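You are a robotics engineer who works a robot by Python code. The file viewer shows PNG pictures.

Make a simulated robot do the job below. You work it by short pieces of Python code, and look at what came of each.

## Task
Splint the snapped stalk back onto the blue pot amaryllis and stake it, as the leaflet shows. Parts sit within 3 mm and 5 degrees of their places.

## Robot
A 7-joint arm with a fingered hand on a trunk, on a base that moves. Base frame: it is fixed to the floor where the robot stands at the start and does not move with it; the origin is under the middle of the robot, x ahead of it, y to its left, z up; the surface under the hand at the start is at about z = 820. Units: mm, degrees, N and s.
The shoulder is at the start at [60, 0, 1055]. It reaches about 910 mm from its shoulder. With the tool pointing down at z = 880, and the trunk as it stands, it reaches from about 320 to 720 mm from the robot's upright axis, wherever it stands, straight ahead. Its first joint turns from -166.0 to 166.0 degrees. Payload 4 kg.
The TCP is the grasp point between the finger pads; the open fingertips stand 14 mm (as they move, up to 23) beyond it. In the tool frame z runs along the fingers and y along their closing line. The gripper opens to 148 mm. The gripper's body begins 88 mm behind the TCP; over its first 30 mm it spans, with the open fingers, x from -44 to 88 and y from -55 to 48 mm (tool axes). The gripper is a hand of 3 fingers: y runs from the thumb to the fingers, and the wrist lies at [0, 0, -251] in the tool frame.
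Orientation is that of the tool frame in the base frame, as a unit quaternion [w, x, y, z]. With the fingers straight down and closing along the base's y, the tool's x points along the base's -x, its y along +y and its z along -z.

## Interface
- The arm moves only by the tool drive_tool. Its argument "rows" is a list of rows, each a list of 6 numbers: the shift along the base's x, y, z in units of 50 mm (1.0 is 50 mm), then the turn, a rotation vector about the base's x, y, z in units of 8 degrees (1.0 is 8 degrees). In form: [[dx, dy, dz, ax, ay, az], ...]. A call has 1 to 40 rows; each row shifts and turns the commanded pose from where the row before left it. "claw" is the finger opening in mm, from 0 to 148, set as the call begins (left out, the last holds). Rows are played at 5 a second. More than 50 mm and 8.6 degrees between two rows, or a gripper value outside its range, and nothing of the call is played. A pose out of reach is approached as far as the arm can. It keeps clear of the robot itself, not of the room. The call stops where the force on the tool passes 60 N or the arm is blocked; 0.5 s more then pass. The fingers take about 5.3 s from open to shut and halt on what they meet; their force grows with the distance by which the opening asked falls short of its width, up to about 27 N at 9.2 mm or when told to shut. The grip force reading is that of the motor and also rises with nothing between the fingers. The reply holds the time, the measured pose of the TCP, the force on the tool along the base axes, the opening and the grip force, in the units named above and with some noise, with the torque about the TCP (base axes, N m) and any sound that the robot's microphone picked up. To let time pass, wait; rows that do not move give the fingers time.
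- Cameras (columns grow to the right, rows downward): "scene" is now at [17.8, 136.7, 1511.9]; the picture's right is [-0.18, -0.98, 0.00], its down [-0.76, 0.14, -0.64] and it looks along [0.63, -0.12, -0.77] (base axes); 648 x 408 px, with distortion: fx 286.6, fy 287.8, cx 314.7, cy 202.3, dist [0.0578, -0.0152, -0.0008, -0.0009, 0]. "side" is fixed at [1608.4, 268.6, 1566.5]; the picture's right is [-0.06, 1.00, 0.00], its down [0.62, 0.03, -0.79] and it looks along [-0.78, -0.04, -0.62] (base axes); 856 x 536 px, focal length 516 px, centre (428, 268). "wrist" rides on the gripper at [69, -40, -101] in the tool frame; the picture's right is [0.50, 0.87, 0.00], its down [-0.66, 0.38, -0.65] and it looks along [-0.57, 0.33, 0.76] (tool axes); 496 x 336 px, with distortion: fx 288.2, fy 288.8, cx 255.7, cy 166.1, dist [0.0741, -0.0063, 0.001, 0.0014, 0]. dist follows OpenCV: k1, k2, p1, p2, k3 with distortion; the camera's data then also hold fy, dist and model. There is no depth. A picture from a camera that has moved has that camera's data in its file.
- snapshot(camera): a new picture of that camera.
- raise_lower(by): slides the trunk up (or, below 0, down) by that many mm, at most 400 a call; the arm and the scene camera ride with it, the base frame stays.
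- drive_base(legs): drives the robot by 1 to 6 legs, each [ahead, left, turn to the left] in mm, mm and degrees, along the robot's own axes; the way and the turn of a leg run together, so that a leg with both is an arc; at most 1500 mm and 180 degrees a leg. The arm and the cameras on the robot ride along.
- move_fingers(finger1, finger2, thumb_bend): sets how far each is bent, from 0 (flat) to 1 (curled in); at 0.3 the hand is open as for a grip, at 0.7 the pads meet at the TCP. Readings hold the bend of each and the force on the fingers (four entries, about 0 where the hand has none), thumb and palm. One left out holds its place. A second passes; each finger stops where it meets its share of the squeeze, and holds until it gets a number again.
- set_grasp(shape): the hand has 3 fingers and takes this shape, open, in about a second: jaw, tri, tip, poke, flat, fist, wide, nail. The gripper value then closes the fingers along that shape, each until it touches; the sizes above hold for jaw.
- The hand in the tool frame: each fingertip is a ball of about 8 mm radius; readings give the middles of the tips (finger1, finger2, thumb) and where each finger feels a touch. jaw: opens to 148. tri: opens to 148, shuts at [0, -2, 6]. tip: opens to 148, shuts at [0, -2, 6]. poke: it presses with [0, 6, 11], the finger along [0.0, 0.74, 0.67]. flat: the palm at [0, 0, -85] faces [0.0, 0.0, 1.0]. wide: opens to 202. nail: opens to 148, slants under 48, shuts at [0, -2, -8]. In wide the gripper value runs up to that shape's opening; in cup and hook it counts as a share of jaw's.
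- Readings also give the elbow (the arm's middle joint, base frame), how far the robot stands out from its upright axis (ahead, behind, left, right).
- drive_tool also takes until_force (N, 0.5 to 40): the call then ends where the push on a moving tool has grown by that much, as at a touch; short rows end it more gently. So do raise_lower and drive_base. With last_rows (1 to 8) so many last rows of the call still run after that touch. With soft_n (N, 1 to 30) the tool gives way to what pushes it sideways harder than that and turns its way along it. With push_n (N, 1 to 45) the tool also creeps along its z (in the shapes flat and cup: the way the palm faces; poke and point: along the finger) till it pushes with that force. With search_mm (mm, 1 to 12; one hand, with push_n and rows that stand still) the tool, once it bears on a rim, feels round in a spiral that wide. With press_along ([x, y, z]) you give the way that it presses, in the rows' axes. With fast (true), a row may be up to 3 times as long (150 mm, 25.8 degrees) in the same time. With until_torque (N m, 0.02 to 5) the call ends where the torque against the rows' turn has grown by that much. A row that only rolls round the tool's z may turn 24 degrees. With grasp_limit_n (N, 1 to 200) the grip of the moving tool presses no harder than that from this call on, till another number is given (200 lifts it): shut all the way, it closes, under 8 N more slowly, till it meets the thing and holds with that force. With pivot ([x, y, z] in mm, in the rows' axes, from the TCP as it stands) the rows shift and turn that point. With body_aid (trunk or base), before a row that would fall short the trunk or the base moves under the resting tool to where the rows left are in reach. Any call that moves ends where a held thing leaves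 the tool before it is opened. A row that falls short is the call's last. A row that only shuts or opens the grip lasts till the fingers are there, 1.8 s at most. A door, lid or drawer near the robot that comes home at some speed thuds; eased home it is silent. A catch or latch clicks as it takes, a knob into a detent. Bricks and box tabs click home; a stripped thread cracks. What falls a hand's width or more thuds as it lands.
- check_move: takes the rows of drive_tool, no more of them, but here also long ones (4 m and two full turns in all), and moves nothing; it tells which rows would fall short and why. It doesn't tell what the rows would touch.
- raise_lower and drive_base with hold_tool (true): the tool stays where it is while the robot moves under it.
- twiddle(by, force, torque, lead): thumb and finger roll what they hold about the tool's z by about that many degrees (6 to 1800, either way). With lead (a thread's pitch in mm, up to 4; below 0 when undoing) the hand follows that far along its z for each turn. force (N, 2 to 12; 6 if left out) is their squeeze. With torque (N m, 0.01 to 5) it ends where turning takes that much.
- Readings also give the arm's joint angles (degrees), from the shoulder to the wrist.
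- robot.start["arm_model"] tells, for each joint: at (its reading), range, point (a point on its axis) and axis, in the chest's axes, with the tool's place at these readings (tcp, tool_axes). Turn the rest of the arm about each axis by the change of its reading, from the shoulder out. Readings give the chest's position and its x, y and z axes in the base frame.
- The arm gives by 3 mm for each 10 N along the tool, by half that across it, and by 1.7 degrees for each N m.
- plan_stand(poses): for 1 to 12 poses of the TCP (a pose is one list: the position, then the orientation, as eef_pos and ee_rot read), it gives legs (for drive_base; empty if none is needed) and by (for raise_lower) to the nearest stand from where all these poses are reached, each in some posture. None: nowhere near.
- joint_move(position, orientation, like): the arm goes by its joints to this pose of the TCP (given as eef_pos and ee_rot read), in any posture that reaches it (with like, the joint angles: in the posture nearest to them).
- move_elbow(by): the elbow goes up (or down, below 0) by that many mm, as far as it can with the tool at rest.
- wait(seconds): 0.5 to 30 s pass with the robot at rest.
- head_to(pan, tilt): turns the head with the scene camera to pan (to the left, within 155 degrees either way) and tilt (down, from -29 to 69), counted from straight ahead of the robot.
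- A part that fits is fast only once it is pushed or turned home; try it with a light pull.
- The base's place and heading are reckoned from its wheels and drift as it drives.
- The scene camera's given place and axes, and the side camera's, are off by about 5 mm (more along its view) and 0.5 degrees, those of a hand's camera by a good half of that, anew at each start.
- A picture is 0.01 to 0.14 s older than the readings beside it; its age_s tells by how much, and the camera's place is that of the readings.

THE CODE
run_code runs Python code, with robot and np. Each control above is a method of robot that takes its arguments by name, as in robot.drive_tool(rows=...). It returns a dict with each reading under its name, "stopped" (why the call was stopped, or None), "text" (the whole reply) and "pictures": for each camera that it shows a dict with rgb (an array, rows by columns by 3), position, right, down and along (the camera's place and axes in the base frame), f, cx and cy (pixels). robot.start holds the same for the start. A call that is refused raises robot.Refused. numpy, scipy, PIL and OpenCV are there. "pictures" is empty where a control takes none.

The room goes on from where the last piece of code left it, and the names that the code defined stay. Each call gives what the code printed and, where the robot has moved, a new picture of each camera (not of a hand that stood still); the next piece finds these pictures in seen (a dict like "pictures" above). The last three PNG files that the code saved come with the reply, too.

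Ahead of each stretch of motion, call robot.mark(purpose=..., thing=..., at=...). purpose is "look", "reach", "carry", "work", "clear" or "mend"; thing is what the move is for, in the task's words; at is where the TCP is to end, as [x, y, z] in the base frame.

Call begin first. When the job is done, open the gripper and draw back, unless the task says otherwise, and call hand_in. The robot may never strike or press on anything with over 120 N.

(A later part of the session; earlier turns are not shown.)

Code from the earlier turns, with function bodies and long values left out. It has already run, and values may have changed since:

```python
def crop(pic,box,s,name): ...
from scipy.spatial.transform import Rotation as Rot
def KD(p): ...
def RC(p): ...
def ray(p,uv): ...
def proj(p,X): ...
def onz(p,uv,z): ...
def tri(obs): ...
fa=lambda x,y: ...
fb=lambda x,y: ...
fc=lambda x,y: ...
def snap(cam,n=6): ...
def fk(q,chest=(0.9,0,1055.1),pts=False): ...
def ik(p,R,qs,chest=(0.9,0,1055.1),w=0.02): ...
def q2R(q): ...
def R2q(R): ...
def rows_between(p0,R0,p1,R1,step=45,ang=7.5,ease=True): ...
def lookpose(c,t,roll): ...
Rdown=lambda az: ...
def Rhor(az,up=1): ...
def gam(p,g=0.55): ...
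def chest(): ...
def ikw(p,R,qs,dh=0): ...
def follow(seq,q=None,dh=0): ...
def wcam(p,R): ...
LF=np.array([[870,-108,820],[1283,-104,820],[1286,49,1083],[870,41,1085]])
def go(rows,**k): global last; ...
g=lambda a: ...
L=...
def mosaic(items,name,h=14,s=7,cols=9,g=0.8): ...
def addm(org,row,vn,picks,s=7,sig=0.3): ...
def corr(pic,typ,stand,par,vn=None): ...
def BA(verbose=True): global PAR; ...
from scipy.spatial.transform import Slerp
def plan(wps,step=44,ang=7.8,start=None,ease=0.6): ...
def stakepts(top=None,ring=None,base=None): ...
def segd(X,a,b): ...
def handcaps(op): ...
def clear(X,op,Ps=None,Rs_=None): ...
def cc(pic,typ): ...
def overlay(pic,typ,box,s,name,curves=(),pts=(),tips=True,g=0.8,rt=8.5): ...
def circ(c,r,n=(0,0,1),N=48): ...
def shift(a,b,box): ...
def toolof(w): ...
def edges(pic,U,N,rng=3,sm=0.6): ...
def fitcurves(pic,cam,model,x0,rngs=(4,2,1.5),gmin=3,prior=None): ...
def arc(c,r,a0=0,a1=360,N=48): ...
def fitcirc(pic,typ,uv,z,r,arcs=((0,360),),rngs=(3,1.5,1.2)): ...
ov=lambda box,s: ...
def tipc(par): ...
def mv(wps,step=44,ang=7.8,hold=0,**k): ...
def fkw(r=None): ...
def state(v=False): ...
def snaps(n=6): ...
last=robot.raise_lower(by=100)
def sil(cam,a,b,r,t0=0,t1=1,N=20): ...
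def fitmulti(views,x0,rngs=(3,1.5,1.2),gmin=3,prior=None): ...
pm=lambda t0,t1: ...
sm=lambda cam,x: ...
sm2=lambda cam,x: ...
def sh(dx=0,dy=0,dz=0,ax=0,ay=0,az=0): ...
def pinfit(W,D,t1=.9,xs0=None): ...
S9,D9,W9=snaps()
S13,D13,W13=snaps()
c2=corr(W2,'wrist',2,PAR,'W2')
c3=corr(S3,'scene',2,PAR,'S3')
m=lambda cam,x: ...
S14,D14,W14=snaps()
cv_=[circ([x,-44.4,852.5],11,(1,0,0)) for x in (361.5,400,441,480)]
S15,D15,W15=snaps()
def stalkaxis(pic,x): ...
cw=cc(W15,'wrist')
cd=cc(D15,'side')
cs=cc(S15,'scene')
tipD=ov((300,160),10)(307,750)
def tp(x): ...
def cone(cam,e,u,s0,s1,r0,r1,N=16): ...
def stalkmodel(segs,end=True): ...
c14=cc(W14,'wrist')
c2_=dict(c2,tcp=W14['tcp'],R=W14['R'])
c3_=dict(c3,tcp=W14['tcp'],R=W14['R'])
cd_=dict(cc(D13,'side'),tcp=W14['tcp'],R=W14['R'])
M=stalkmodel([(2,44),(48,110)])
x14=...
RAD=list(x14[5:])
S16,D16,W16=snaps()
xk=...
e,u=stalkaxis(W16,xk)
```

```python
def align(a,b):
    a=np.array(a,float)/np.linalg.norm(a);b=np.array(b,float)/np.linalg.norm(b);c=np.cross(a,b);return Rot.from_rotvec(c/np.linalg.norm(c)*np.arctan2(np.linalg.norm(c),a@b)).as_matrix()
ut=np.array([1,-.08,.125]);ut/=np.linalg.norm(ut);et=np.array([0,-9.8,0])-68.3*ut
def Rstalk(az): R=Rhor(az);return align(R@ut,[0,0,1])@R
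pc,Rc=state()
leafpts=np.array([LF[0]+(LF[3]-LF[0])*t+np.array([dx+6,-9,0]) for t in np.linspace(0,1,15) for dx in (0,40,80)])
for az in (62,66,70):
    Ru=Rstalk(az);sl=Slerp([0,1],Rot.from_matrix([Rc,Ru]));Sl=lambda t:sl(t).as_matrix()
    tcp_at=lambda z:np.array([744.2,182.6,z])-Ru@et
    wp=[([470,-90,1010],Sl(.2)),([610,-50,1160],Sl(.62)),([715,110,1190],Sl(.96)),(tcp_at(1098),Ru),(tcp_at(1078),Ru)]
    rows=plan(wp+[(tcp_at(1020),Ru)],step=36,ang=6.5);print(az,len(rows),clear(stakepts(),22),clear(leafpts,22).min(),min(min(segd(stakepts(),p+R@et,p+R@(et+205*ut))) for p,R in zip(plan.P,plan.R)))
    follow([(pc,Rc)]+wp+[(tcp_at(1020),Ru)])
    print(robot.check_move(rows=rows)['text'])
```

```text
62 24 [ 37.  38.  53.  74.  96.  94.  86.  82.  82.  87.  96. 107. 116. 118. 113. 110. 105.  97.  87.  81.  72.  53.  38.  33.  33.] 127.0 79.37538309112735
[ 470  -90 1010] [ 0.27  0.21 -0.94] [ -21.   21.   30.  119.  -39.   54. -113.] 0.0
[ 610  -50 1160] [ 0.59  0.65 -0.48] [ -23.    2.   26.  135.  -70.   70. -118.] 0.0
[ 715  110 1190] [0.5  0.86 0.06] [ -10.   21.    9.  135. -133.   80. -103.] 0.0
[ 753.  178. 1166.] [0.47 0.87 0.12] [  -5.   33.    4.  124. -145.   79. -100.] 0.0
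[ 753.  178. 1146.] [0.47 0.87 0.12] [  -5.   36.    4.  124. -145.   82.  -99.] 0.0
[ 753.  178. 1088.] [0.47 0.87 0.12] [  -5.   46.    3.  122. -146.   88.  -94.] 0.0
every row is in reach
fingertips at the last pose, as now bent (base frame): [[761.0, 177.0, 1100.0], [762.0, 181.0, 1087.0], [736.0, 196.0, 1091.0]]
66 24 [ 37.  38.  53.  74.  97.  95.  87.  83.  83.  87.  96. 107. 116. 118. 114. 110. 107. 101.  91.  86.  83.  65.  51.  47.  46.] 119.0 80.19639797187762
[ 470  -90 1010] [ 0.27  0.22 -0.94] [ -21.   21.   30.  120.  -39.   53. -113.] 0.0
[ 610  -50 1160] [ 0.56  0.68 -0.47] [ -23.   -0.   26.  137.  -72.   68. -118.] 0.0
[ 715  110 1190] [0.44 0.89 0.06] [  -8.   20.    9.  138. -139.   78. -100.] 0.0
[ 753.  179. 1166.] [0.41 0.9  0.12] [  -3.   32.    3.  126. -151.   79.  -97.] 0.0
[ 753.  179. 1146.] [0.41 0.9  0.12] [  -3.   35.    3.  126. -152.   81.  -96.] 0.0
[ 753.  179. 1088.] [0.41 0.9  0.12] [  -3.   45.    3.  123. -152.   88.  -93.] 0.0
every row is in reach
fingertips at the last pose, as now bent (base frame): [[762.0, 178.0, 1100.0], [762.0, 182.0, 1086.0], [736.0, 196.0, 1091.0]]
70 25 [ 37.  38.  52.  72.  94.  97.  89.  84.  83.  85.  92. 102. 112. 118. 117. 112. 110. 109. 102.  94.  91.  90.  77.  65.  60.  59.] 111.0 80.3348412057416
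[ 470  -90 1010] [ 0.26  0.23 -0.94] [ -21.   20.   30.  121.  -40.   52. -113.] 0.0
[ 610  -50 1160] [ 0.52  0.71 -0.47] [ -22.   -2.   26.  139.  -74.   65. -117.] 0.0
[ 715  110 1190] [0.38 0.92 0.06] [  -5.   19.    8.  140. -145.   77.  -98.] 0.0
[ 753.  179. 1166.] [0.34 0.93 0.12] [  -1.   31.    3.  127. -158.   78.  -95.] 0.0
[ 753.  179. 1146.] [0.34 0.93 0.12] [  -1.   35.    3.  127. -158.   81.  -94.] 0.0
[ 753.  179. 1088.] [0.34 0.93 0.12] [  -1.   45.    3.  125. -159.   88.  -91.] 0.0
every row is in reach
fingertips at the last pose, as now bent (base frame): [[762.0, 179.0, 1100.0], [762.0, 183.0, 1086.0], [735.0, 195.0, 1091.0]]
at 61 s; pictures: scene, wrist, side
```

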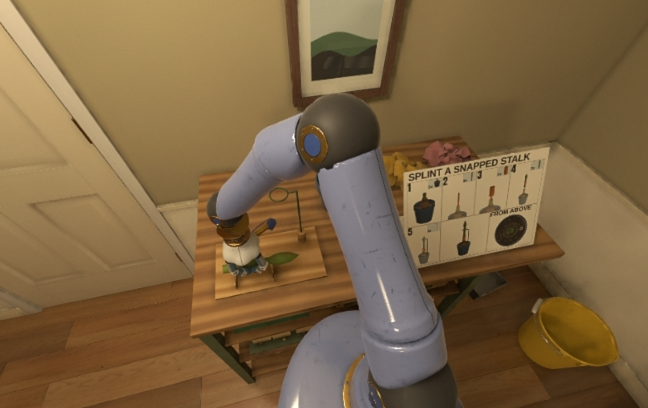

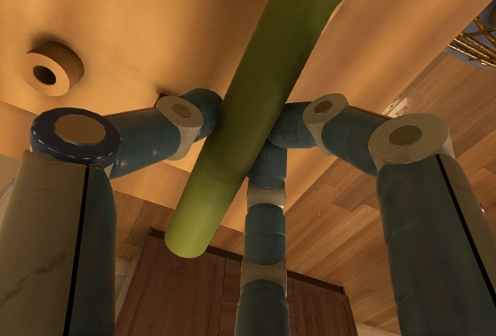

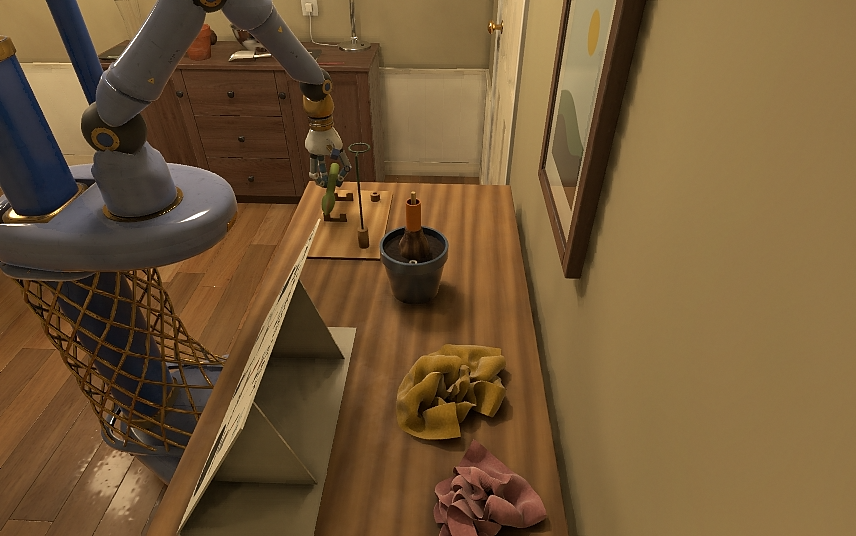

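```python
Ru=Rstalk(65);sl=Slerp([0,1],Rot.from_matrix([Rc,Ru]));Sl=lambda t:sl(t).as_matrix()
tcp_at=lambda z:np.array([744.2,182.6,z])-Ru@et
wp=[([470,-85,1010],Sl(.2)),([610,-30,1165],Sl(.62)),([718,125,1190],Sl(.95)),(tcp_at(1100),Ru),(tcp_at(1080),Ru)]
rows=plan(wp,step=34,ang=6);print(clear(stakepts(),22).min(),min(min(segd(stakepts(),p+R@et,p+R@(et+205*ut))) for p,R in zip(plan.P,plan.R)))
ck=robot.check_move(rows=rows)['text'];print(ck)
if ck.startswith('every'): mv(wp,step=34,ang=6,hold=1)
S17,D17,W17=snaps()
xk=fitmulti([(cc(W17,'wrist'),M)],xk,rngs=(10,6,3,1.5),gmin=1.5)
e,u=stalkaxis(W17,xk);print(e,u)
PT=np.array([744.2,182.6,1064.5]);cv_=[circ(PT,4),circ(PT-[0,0,20],15),circ(PT-[0,0,20],12.5)]
overlay(W17,'wrist',(100,120,320,336),5,'a.png',M(cc(W17,'wrist'),xk)+cv_)
overlay(D17,'side',(370,60,460,240),7,'b.png',M(cc(D17,'side'),xk)+cv_,[e+205*u])
overlay(S17,'scene',(300,70,380,190),10,'c.png',M(cc(S17,'scene'),xk)+cv_,[e+205*u])
```

```text
37.0 73.34404100190459
every row is in reach
fingertips at the last pose, as now bent (base frame): [[761.0, 178.0, 1160.0], [762.0, 182.0, 1146.0], [736.0, 196.0, 1151.0]]
clock: 66.0 | eef_pos: [755.1, 179.4, 1149.7] | ee_rot: [-0.428, 0.572, 0.331, 0.616] | contact_force: [0.3, 0.3, -0.7] | ft_torque: [0.03, -0.02, 0.02] | grip_width: 22.7 | grip_force: 13.4 | bend: [0.68, 0.72, 0.61] | finger forces: [6.3, 13.1, 0.0, 0.1, 18.0, 0.0] | fingertips: [[12.6, 5.8, 2.6], [-2.4, 6.5, 3.8], [0.0, -25.5, 5.8]] | touch: [[10.5, 1.1, 1.5], [-1.6, 0.2, 2.7], [0.2, -19.5, 3.8]] | joint angles: [-3.7, 35.1, 2.7, 125.5, -150.5, 81.0, -96.1] | elbow: [671.1, -186.8, 1410.6] | joints allow a turn about the tool's z of: [290.0, -170.0] | stops so far: 1
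   at [ 754.64  178.05 1148.11] err [ 1.57 -0.46  0.58] [0.21 0.11 0.18]
cam [ 754.01  177.   1146.95] eef [ 755.1  179.4 1149.7] fk [ 754.81  177.76 1147.67]
fit [-10.     0.06  -7.69  10.66 -69.13] [(0.12, np.float64(0.97))]
[ 745.8   183.72 1079.82] [-0.   -0.02  1.  ]
at 66 s; pictures: scene, wrist, side, a.png, b.png, c.png
```

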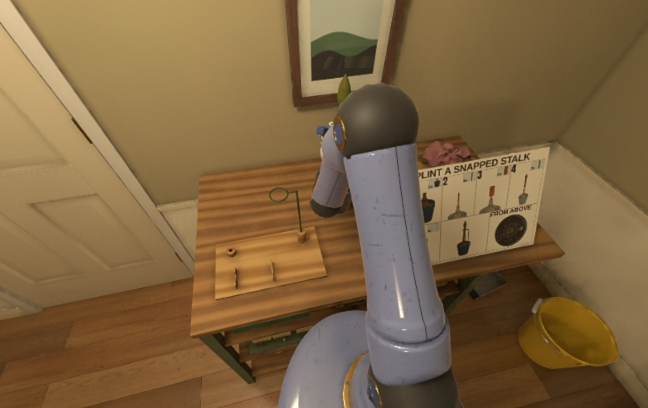

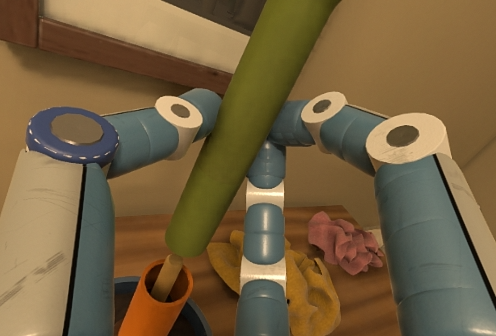

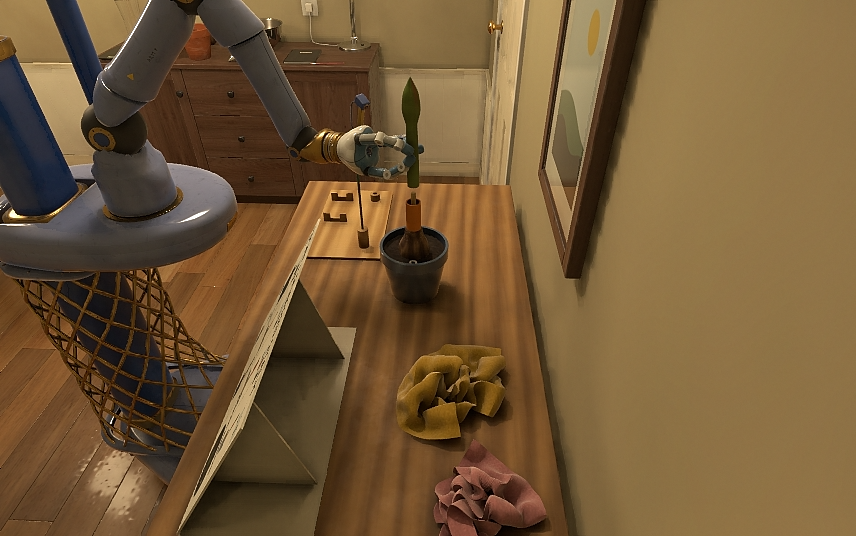

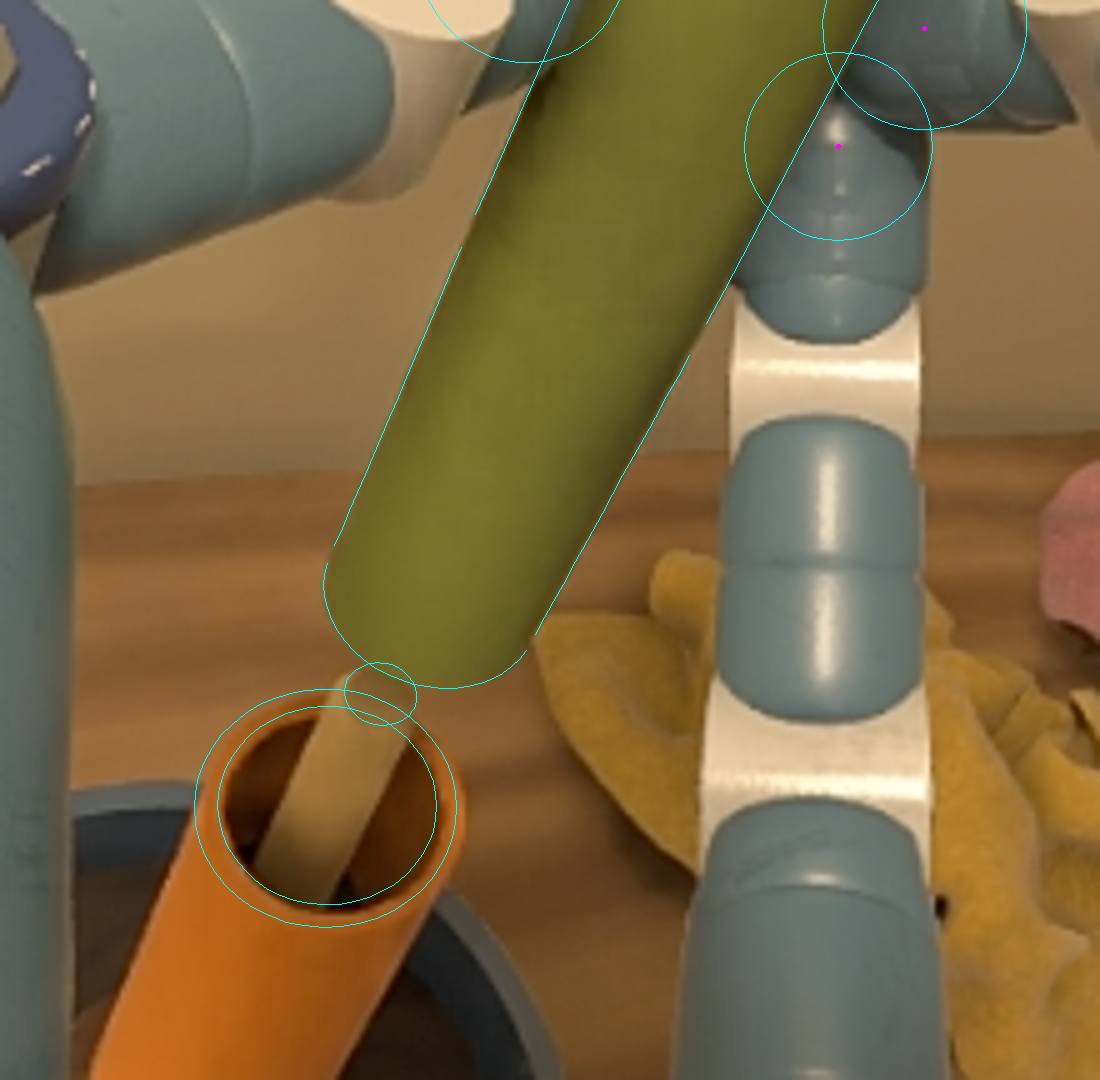

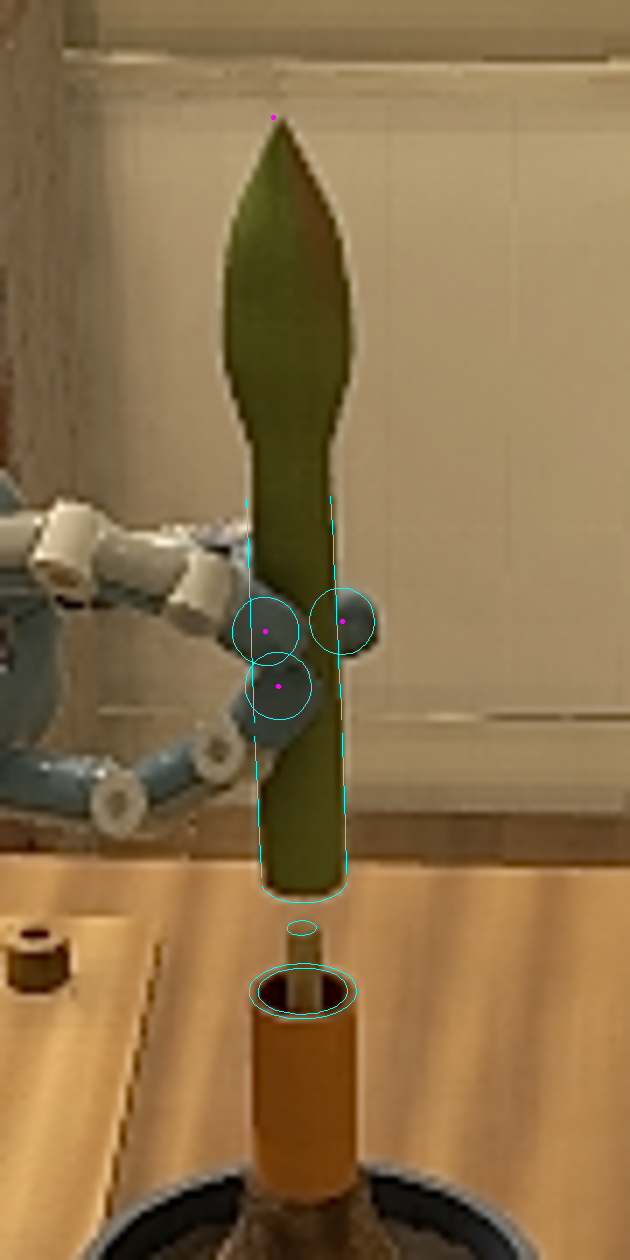

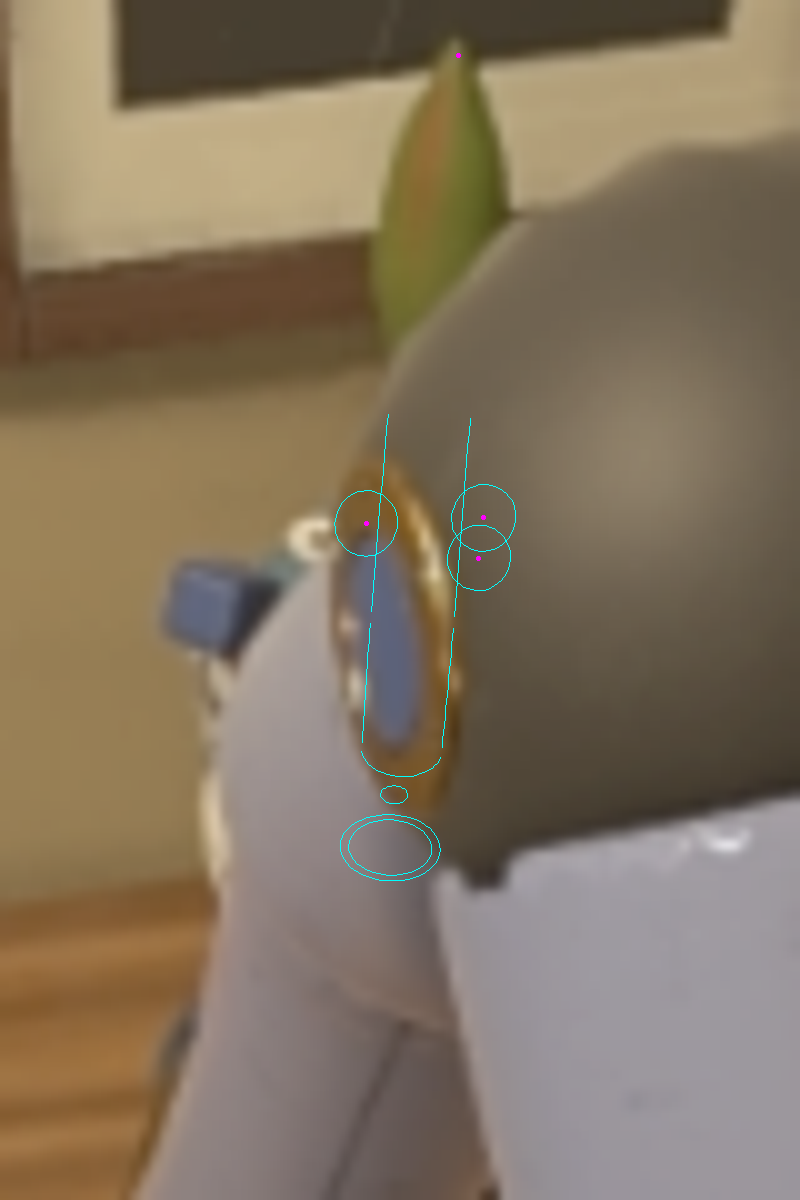

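```python
np.set_printoptions(precision=3)
def stalkfit(W,D,pinseg=(.1,1.4)):
    global xk
    cw,cd=cc(W,'wrist'),cc(D,'side')
    Md=lambda cam,x:(lambda e,u:cone(cam,e,u,2,25,x[5],x[5])+cone(cam,e,u,108,122,x[6],x[6])+cone(cam,e,u,150,156,x[7],x[7]))(*stalkaxis(cam,x))
    x=fitmulti([(cw,lambda cam,x:M(cam,np.r_[x[:5],x[8:]])),(cd,Md,2)],np.r_[xk[:5],11.3,10,16,RAD],rngs=(4,2,1.2),gmin=1.5);xk=x[:5]
    e,u=stalkaxis(W,xk)
    pm=lambda t0,t1:(lambda cam,x:sil(cam,[x[0],x[1],1064.5],[x[2],x[3],1044.5],x[4],t0,t1))
    xp=fitmulti([(cw,pm(*pinseg)),(cd,pm(.7,1.2),1.2)],[744,183,744,183,4.95],prior=lambda x:(x[:2]-x[2:4])/.5)
    sm=lambda cam,x:[arc(x[:3],x[3],130,380)]+sil(cam,x[:3],x[:3]-[0,0,28],x[4],.1,1)
    sm2=lambda cam,x:sil(cam,x[:3],x[:3]-[0,0,28],x[5],.1,1)
    xs=fitmulti([(cw,sm),(cd,sm2,1.2)],[745,183,1044,12.3,15,14.8])
    print('end',e,'u',u,'to pin',xp[:2]-e[:2],'to sleeve',xs[:2]-e[:2]);return e,u,xp,xs
e,u,xp,xs=stalkfit(W17,D17)
```

```text
fit [ -9.937   0.498  -7.403  12.218 -68.585  11.206   9.914  15.813  11.57   10.707] [(0.08, np.float64(0.98)), (0.06, np.float64(1.0))]
fit [744.393 183.054 744.402 183.024   5.076] [(0.07, np.float64(1.0)), (0.06, np.float64(0.88))]
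code21:4: RuntimeWarning: invalid value encountered in sqrt
  return [np.linspace(a+(b-a)*t0,a+(b-a)*t1,N)+r*(k*v+s*np.sqrt(1-k*k)*w) for s in(1,-1)]
fit [ 745.871  182.852 1041.864   12.735   15.345   14.778] [(0.09, np.float64(1.0)), (0.05, np.float64(1.0))]
end [ 745.421  183.206 1080.408] u [ 0.006 -0.009  1.   ] to pin [-1.028 -0.152] to sleeve [ 0.45  -0.354]
at 66 s; pictures: none, as the robot has not moved
```

```python
go([sh(-.6,.3,-4,-.25,-.17),sh(-.4,.1,-5,-.25,-.17),sh(dz=-3),sh(dz=-2)])
S18,D18,W18=snaps();e,u,xp,xs=stalkfit(W18,D18,(.75,1.5))
overlay(W18,'wrist',(110,180,250,336),6,'a.png',tips=False)
```

```text
clock: 67.1 | eef_pos: [753.3, 180.4, 1132.7] | ee_rot: [-0.424, 0.572, 0.335, 0.617] | contact_force: [0.6, 0.8, -0.8] | ft_torque: [-0.03, -0.02, -0.02] | grip_width: 22.8 | grip_force: 13.7 | bend: [0.68, 0.72, 0.61] | finger forces: [6.8, 12.7, 0.1, 0.1, 18.2, 0.0] | fingertips: [[12.0, 4.9, 3.2], [-2.4, 6.5, 3.8], [0.0, -25.5, 5.8]] | touch: [[11.1, -0.1, 2.5], [-1.4, 0.4, 3.3], [1.4, -19.3, 4.7]] | joint angles: [-4.1, 37.2, 2.4, 125.0, -150.5, 82.1, -95.9] | elbow: [667.6, -177.3, 1398.3] | joints allow a turn about the tool's z of: [290.0, -170.0] | stops so far: 1
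cam [ 753.447  178.447 1132.581] eef [ 753.3  180.4 1132.7] fk [ 753.694  179.043 1134.167]
fit [ -9.809   1.485  -7.96   11.97  -69.979  11.373  10.047  15.763  11.697  11.037] [(0.09, np.float64(0.93)), (0.06, np.float64(1.0))]
fit [745.175 183.123 745.222 183.086   5.083] [(0.07, np.float64(1.0)), (0.06, np.float64(0.88))]
fit [ 746.655  182.898 1040.434   12.88    15.412   14.77 ] [(0.14, np.float64(0.98)), (0.07, np.float64(1.0))]
end [ 745.752  184.616 1064.05 ] u [-0.008  0.001  1.   ] to pin [-0.577 -1.492] to sleeve [ 0.902 -1.718]
at 67 s; pictures: scene, wrist, side, a.png
```

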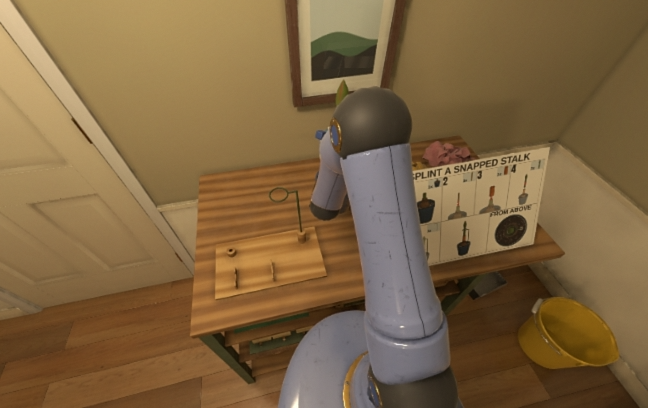

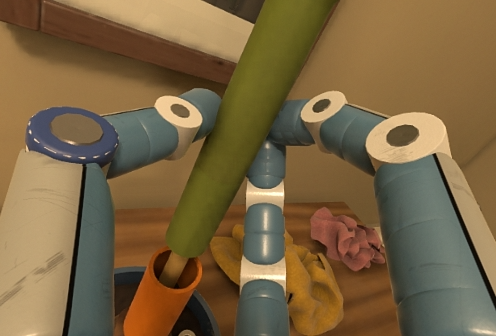

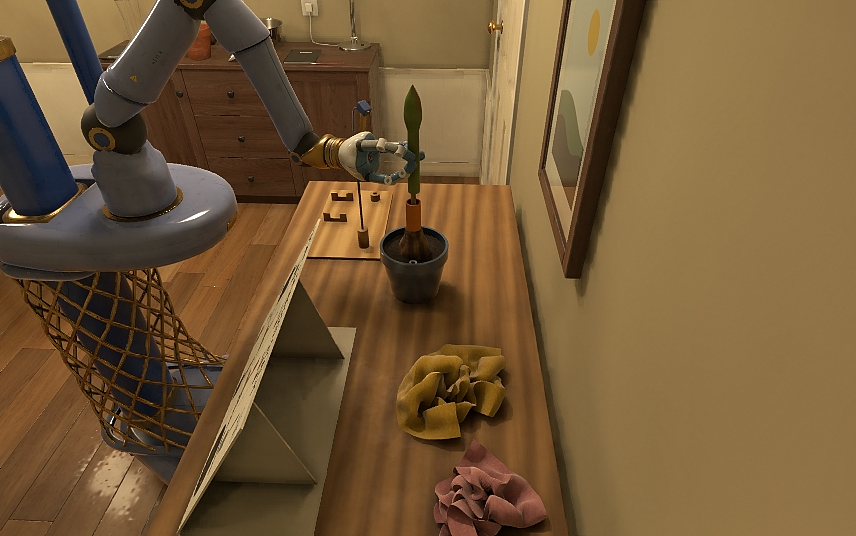

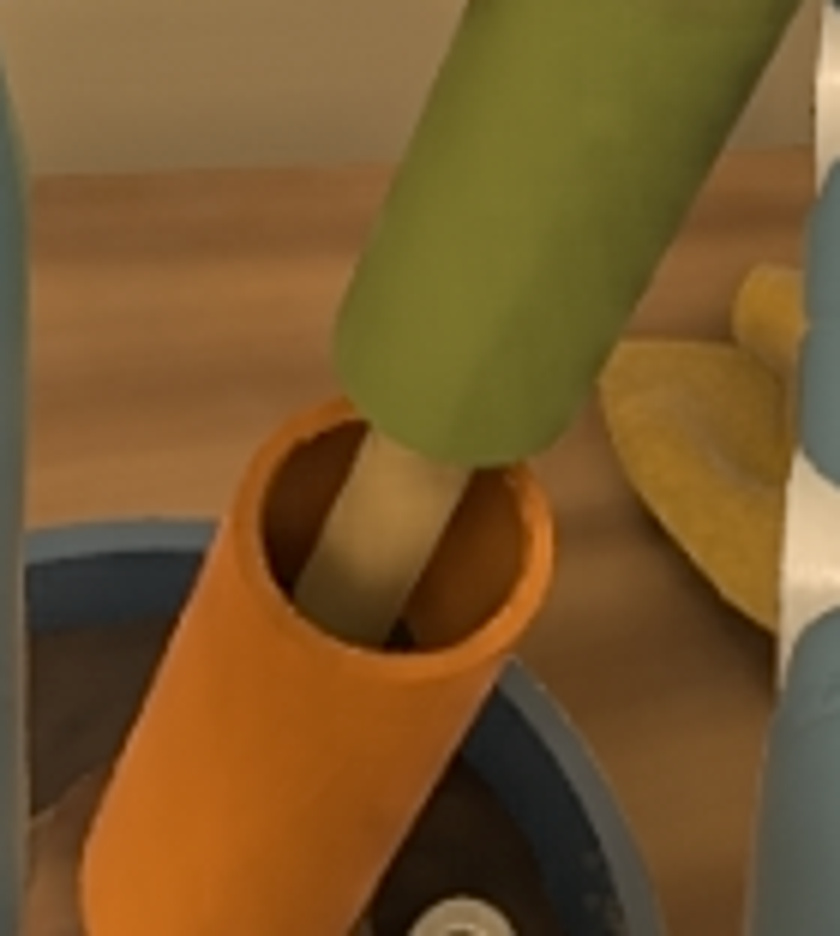

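```python
go([sh(-.4,-1.3,-.5),sh(dz=-1.5)]+[sh(dz=-2)]*4+[sh(.14,0,-2)]*5+[sh(dz=-2)]*4+[sh(dz=-2.5)]*9,until_force=3)
S19,D19,W19=snaps()
xk=fitmulti([(cc(W19,'wrist'),stalkmodel([(32,44),(48,110)],False))],xk,rngs=(6,3,1.5),gmin=1.5,prior=lambda x:[x[4]+69])
print(stalkaxis(W19,xk))
overlay(W19,'wrist',(110,160,270,336),5,'a.png',tips=False)
overlay(D19,'side',(370,80,460,250),7,'b.png',tips=False)
```

```text
clock: 72.6 | eef_pos: [753.4, 180.4, 1086.4] | ee_rot: [-0.425, 0.572, 0.336, 0.616] | contact_force: [0.7, 0.3, 2.1] | ft_torque: [-0.01, -0.01, -0.02] | grip_width: 23.1 | grip_force: 13.9 | bend: [0.69, 0.72, 0.6] | finger forces: [7.2, 12.5, 0.0, 0.0, 18.0, 0.1] | fingertips: [[12.0, 4.9, 3.2], [-2.0, 5.1, 3.4], [0.0, -25.5, 5.8]] | touch: [[11.4, 0.5, 2.0], [-1.5, 1.0, 3.0], [1.2, -21.4, 4.4]] | joint angles: [-3.7, 45.3, 2.8, 123.0, -151.2, 87.6, -93.1] | elbow: [668.2, -146.4, 1365.4] | joints allow a turn about the tool's z of: [280.0, -190.0] | stops so far: 1 | stopped in row 24: the force on the tool changed by as much as was asked; the commanded pose now lies on the row's line, as far along as the tool got
cam [ 753.733  179.354 1085.05 ] eef [ 753.4  180.4 1086.4] fk [ 753.734  178.967 1086.466]
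fit [-10.478  -0.16   -8.91   10.377 -68.985] [(0.14, np.float64(0.92))]
(array([ 745.467,  184.425, 1017.757]), array([-0.021, -0.01 ,  1.   ]))
at 73 s; pictures: scene, wrist, side, a.png, b.png
```

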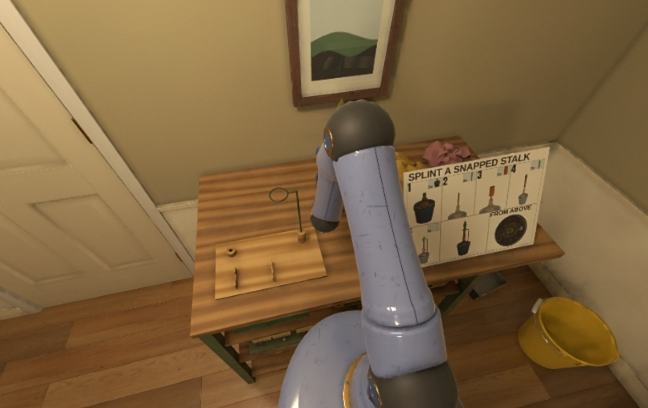

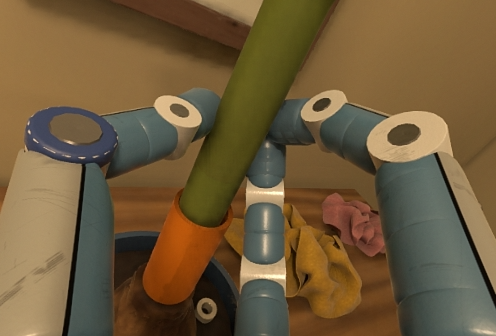

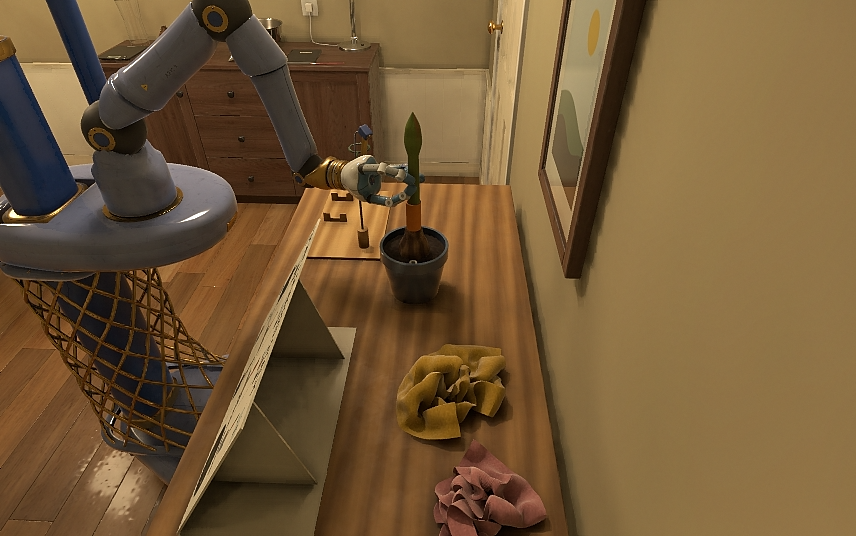

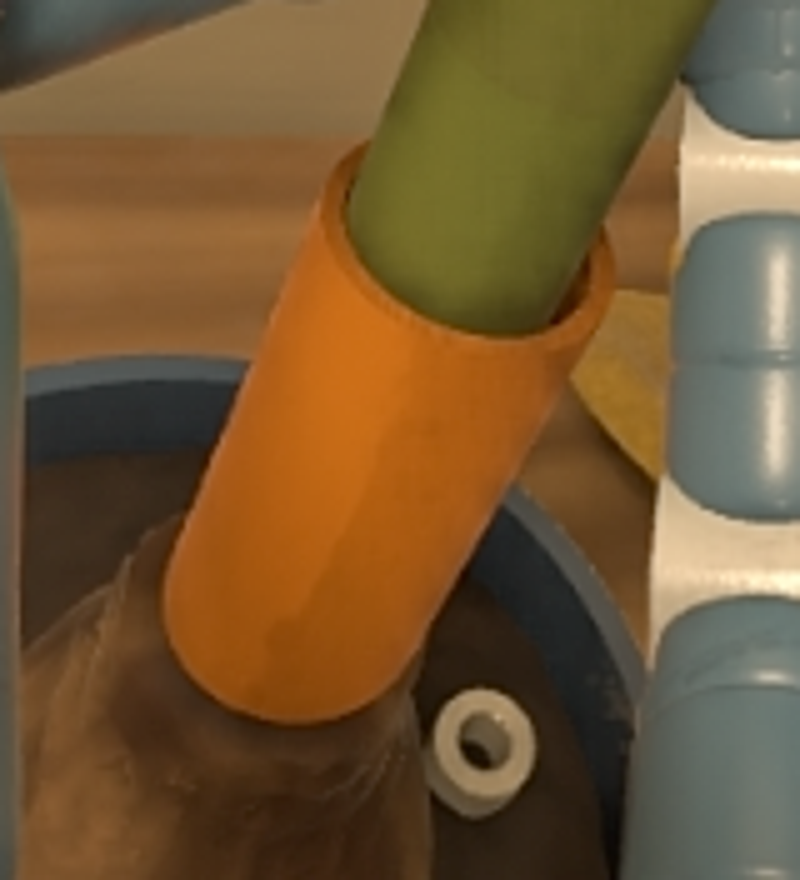

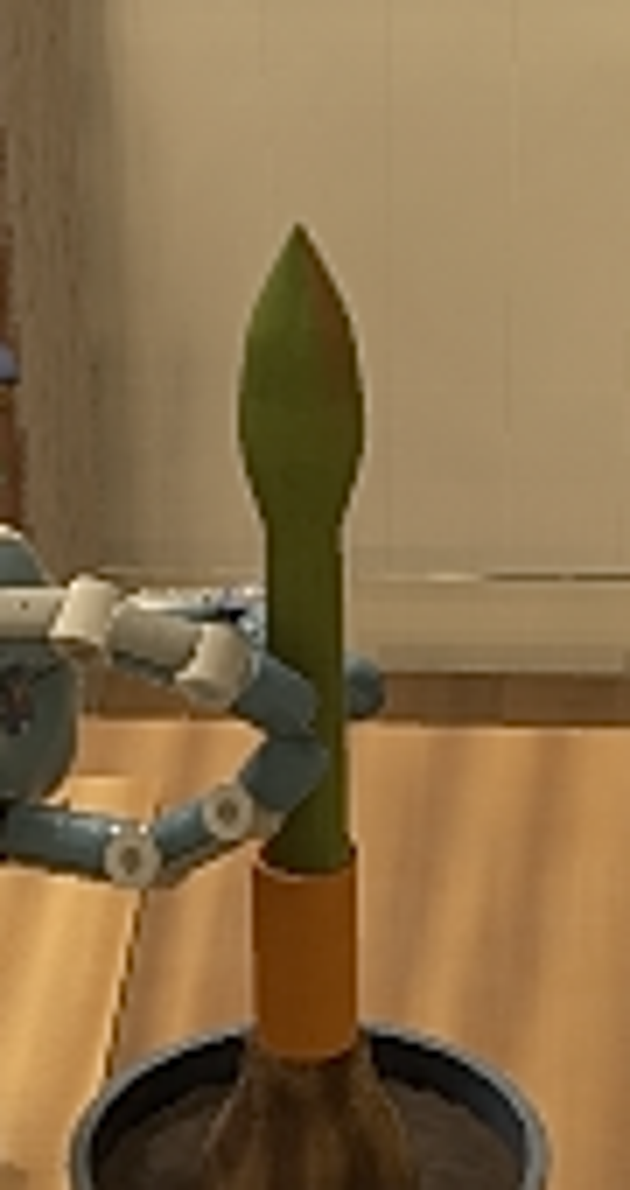

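```python
cd=cc(D19,'side');cs=cc(S19,'scene')
o,d=ray(cd,ov((370,80),7)(297,224));print('bud tip',o+d*(742.5-o[0])/d[0])
# socket relative to the stump / sleeve axis
for Wq,uv in ((W9,(196.5,13.5)),(W13,(193,14.5)),(W19,(206.5,308))):
    fitcirc(Wq,'wrist',uv,928.5,3.7,rngs=(2,1.2));
    cam=cc(Wq,'wrist')
    if Wq is not W19: print(' rim',fitcurves(Wq,cam,lambda x:[arc(x[:3],x[3],-10,75),arc(x[:3],x[3],165,250)],[744.3,182.5,938,68.5],(4,2,1.2),prior=lambda x:[x[2]-938]))
rodm=lambda t0,t1:(lambda cam,x:sil(cam,[x[0],x[1],1063],[x[2],x[3],876],x[4],t0,t1,30))
xr=fitmulti([(cc(D16,'side'),rodm(.05,.95),1.5),(cs,rodm(.05,.95),1.5)],[592.5,47.5,596.7,47.3,2.7])
TOP=np.array([xr[0],xr[1],1063]);RING=TOP+[-47.3,-1.3,-1.5]
def Rlean(lx,ly,az=-90): return align([0,0,1],[np.tan(np.radians(lx)),np.tan(np.radians(ly)),1])@Rdown(az)
prof=np.array([[1044,11.5],[1135,10],[1150,13],[1170,16],[1185,15],[1200,11],[1212,6],[1225,.5]])
stalkpts=np.concatenate([arc([744.5,183,z],np.interp(z,*prof.T),N=24) for z in np.arange(1045,1226,5)])
def palmclear(X,p,R):
    Y=(X-p)@R;dr=np.hypot(Y[:,0],Y[:,1])-48;dz=np.maximum(Y[:,2]+85,-140-Y[:,2]);return np.where((dr>0)&(dz>0),np.hypot(dr,dz),np.maximum(dr,dz)).min()
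qp=np.array(W13['rd']['joint angles'])
for lx,ly in [(14,-9),(12,-10),(12,-13),(10,-8),(7,-5)]:
    R=Rlean(lx,ly);at=lambda z:np.array([791.3,183.3,z])-6*R[:,2]
    print(lx,ly,round(palmclear(stalkpts,at(1098),R),1),[(z,ikw(at(z),R,qp)[0][3].round(),ikw(at(z),R,qp)[1].round(1)) for z in (1098,1155,1190,1222)])
overlay(S19,'scene',(255,175,325,255),12,'a.png',[circ(RING,22)],[TOP],tips=False)
```

```text
bud tip [ 742.5    183.771 1223.518]
circle [790.824 184.341   4.21 ] 0.08 1.0 [196.489  14.436]
 rim (array([742.982, 183.967, 938.   ,  67.421]), 0.07, np.float64(0.81))
circle [790.764 184.855   4.143] 0.08 1.0 [193.289  15.095]
 rim (array([743.078, 184.49 , 938.   ,  67.316]), 0.08, np.float64(0.75))
circle [791.04  183.637   4.377] 0.13 1.0 [206.453 307.843]
fit [593.483  47.631 597.257  47.847   2.537] [(0.12, np.float64(1.0)), (0.08, np.float64(1.0))]
14 -9 11.7 [(1098, np.float64(58.0), np.float64(0.0)), (1155, np.float64(48.0), np.float64(0.0)), (1190, np.float64(39.0), np.float64(0.0)), (1222, np.float64(23.0), np.float64(0.1))]
12 -10 8.5 [(1098, np.float64(61.0), np.float64(0.0)), (1155, np.float64(51.0), np.float64(0.0)), (1190, np.float64(43.0), np.float64(0.0)), (1222, np.float64(31.0), np.float64(0.0))]
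12 -13 9.8 [(1098, np.float64(66.0), np.float64(0.0)), (1155, np.float64(57.0), np.float64(0.0)), (1190, np.float64(50.0), np.float64(0.0)), (1222, np.float64(41.0), np.float64(0.0))]
10 -8 4.4 [(1098, np.float64(58.0), np.float64(0.0)), (1155, np.float64(48.0), np.float64(0.0)), (1190, np.float64(38.0), np.float64(0.0)), (1222, np.float64(21.0), np.float64(0.1))]
7 -5 -1.0 [(1098, np.float64(53.0), np.float64(0.0)), (1155, np.float64(42.0), np.float64(0.0)), (1190, np.float64(29.0), np.float64(0.0)), (1222, np.float64(13.0), np.float64(4.9))]
at 73 s; pictures: a.png
```

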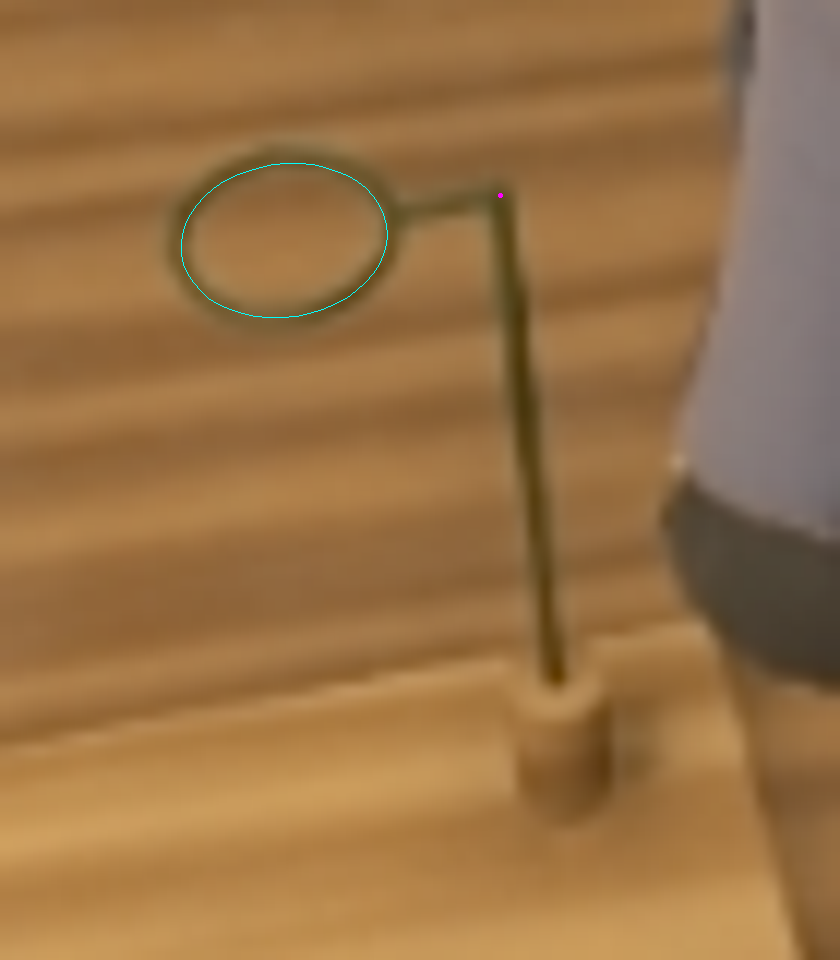

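```python
np.set_printoptions(precision=2)
pc,Rc=state();Rg=Rlean(12,-11)
L['staketop']=TOP;L['ring']=RING
gp=lambda dz:np.array([593.8,47.6,1048+dz])-6*Rg[:,2]
back=-Rc[:,2]*[1,1,0]
R1=Slerp([0,1],Rot.from_matrix([Rc,Rdown(-15)]))
wp=[(pc+back*36+[0,0,4],Rc),([728,100,1150],R1(.1).as_matrix()),([700,35,1200],R1(.5).as_matrix()),([650,10,1175],Rlean(2,-6,-25)),([603,38,1120],Rlean(11,-10,-84)),(gp(36),Rg)]
rows=plan(wp);print(len(rows),clear(stakepts(),50),clear(stalkpts,56),clear(leafpts,56).min())
follow([(pc,Rc)]+wp);print(robot.check_move(rows=rows)['text'])
```

```text
26 [ 43.  37.  43.  72.  91. 111. 117. 123. 126. 126. 124. 122. 121. 120. 116. 113. 110. 107. 101.  96.  90.  84.  77.  68.  58.  39.  19.] [  7.  10.  37.  51.  63.  75.  85.  94. 101. 106. 110. 113. 114. 115. 116. 117. 118. 119. 119. 120. 121. 123. 125. 128. 133. 135. 132.] 121.0
[ 739.  147. 1090.] [0.42 0.9  0.12] [  -5.   43.    4.  129. -149.   92.  -92.] 0.0
[ 728  100 1150] [ 0.51  0.86 -0.03] [  -6.   24.   11.  138. -133.   78.  -97.] 0.0
[ 700   35 1200] [ 0.58  0.52 -0.63] [  -5.    1.   18.  119.  -61.   56. -139.] 0.0
[ 650   10 1175] [-0.03  0.1  -0.99] [   7.    7.   12.  100.    0.   67. -151.] 0.0
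[ 603   38 1120] [-0.19  0.17 -0.97] [  2.  12.   8. 106.  10.  53. -97.] 0.0
[ 595.   46. 1090.] [-0.2   0.19 -0.96] [  1.  15.   8. 108.  12.  47. -92.] 0.0
every row is in reach
fingertips at the last pose, as now bent (base frame): [[589.0, 35.0, 1086.0], [589.0, 49.0, 1088.0], [618.0, 48.0, 1079.0]]
at 73 s; pictures: scene, wrist, side
```

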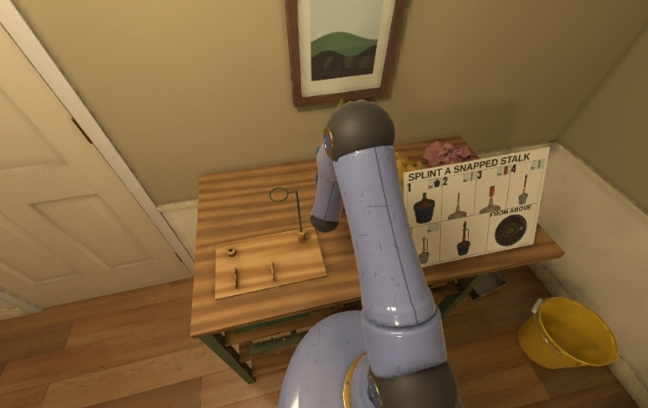

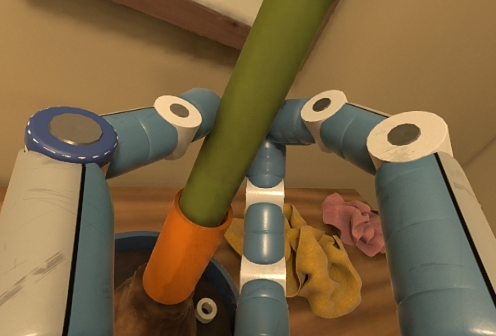

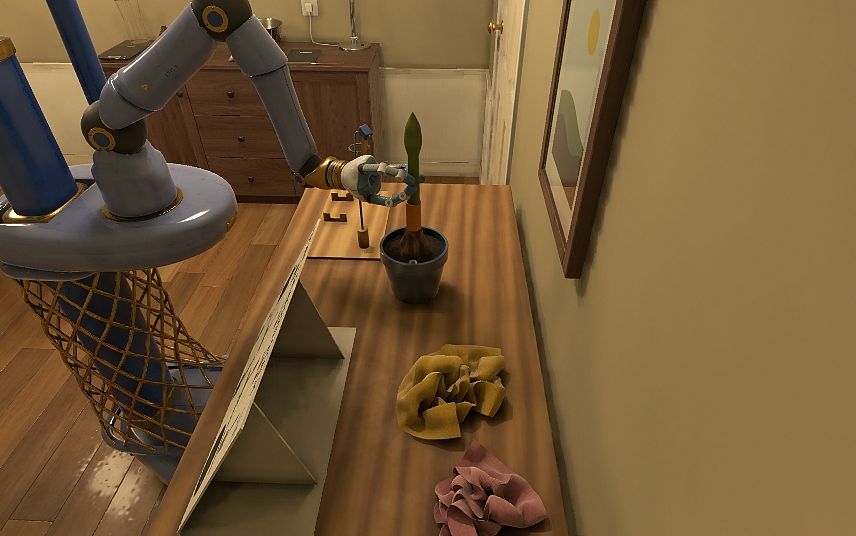

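```python
robot.mark(purpose="clear",thing="snapped stalk",at=[float(a) for a in wp[0][0]])
go([sh()],claw=58)
if last['grip_width']>52:
    b=back*36+[0,0,4]
    go([sh(*(b*.3)),sh(*(b*.7))])
    robot.mark(purpose="reach",thing="stake",at=[float(a) for a in gp(0)])
    mv(wp[1:],claw=26)
S20,D20,W20=snaps()
cw,cd,cs=cc(W20,'wrist'),cc(D20,'side'),cc(S20,'scene')
cv_=[circ(RING,24),np.array([TOP,[597.3,47.8,876]])]
overlay(W20,'wrist',(150,0,390,230),5,'a.png',cv_)
overlay(D20,'side',(320,60,450,260),6,'b.png',cv_,[[744.3,183,1224]])
overlay(S20,'scene',(255,90,375,255),7,'c.png',cv_,[[744.3,183,1224]])
```

```text
clock: 74.3 | eef_pos: [753.3, 180.4, 1086.0] | ee_rot: [-0.424, 0.572, 0.335, 0.616] | contact_force: [0.6, -0.1, -0.8] | mean force: [-0.07, -0.06, 0.36] | ft_torque: [-0.02, -0.02, 0.01] | grip_width: 58.1 | grip_force: 0.1 | bend: [0.55, 0.55, 0.54] | finger forces: [0.1, 0.0, 0.0, 0.0, 0.1, 0.0] | fingertips: [[32.0, 18.8, 5.9], [-31.3, 17.7, 6.4], [-0.5, -37.5, 6.3]] | joint angles: [-3.7, 45.3, 2.8, 123.0, -151.2, 87.6, -93.2] | elbow: [668.2, -146.4, 1365.4] | joints allow a turn about the tool's z of: [280.0, -190.0] | stops so far: 1
clock: 75.2 | eef_pos: [740.6, 149.4, 1089.6] | ee_rot: [-0.424, 0.573, 0.336, 0.616] | contact_force: [0.1, 0.1, 0.2] | ft_torque: [-0.03, -0.01, -0.02] | grip_width: 57.8 | grip_force: 0.1 | bend: [0.55, 0.55, 0.54] | finger forces: [0.0, 0.0, 0.0, 0.0, 0.0, 0.0] | fingertips: [[32.0, 18.8, 5.9], [-31.3, 17.7, 6.4], [-0.5, -37.5, 6.3]] | joint angles: [-5.6, 43.0, 3.6, 129.1, -148.8, 91.3, -92.1] | elbow: [659.2, -153.7, 1373.7] | joints allow a turn about the tool's z of: [290.0, -180.0] | stops so far: 1
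clock: 80.7 | eef_pos: [594.7, 43.8, 1090.0] | ee_rot: [-0.006, -0.698, 0.702, 0.141] | contact_force: [-0.5, 0.0, -0.7] | ft_torque: [0.03, 0.03, -0.02] | grip_width: 25.9 | grip_force: 0.1 | bend: [0.63, 0.63, 0.63] | finger forces: [0.0, 0.1, 0.1, 0.1, 0.0, 0.0] | fingertips: [[18.3, 9.9, 5.9], [-17.5, 11.0, 5.6], [0.2, -21.1, 5.6]] | joint angles: [-1.1, 13.9, 5.7, 108.1, 13.0, 46.8, -92.7] | elbow: [677.5, -293.7, 1473.1] | joints allow a turn about the tool's z of: [280.0, -140.0] | stops so far: 1
   at [ 594.     43.78 1091.37] err [-1.03 -2.7   1.61] [ 0.05  0.09 -0.26]
cam [ 592.86   43.78 1092.18] eef [ 594.7   43.8 1090. ] fk [ 594.43   43.75 1091.94]
at 81 s; pictures: scene, wrist, side, a.png, b.png, c.png
```

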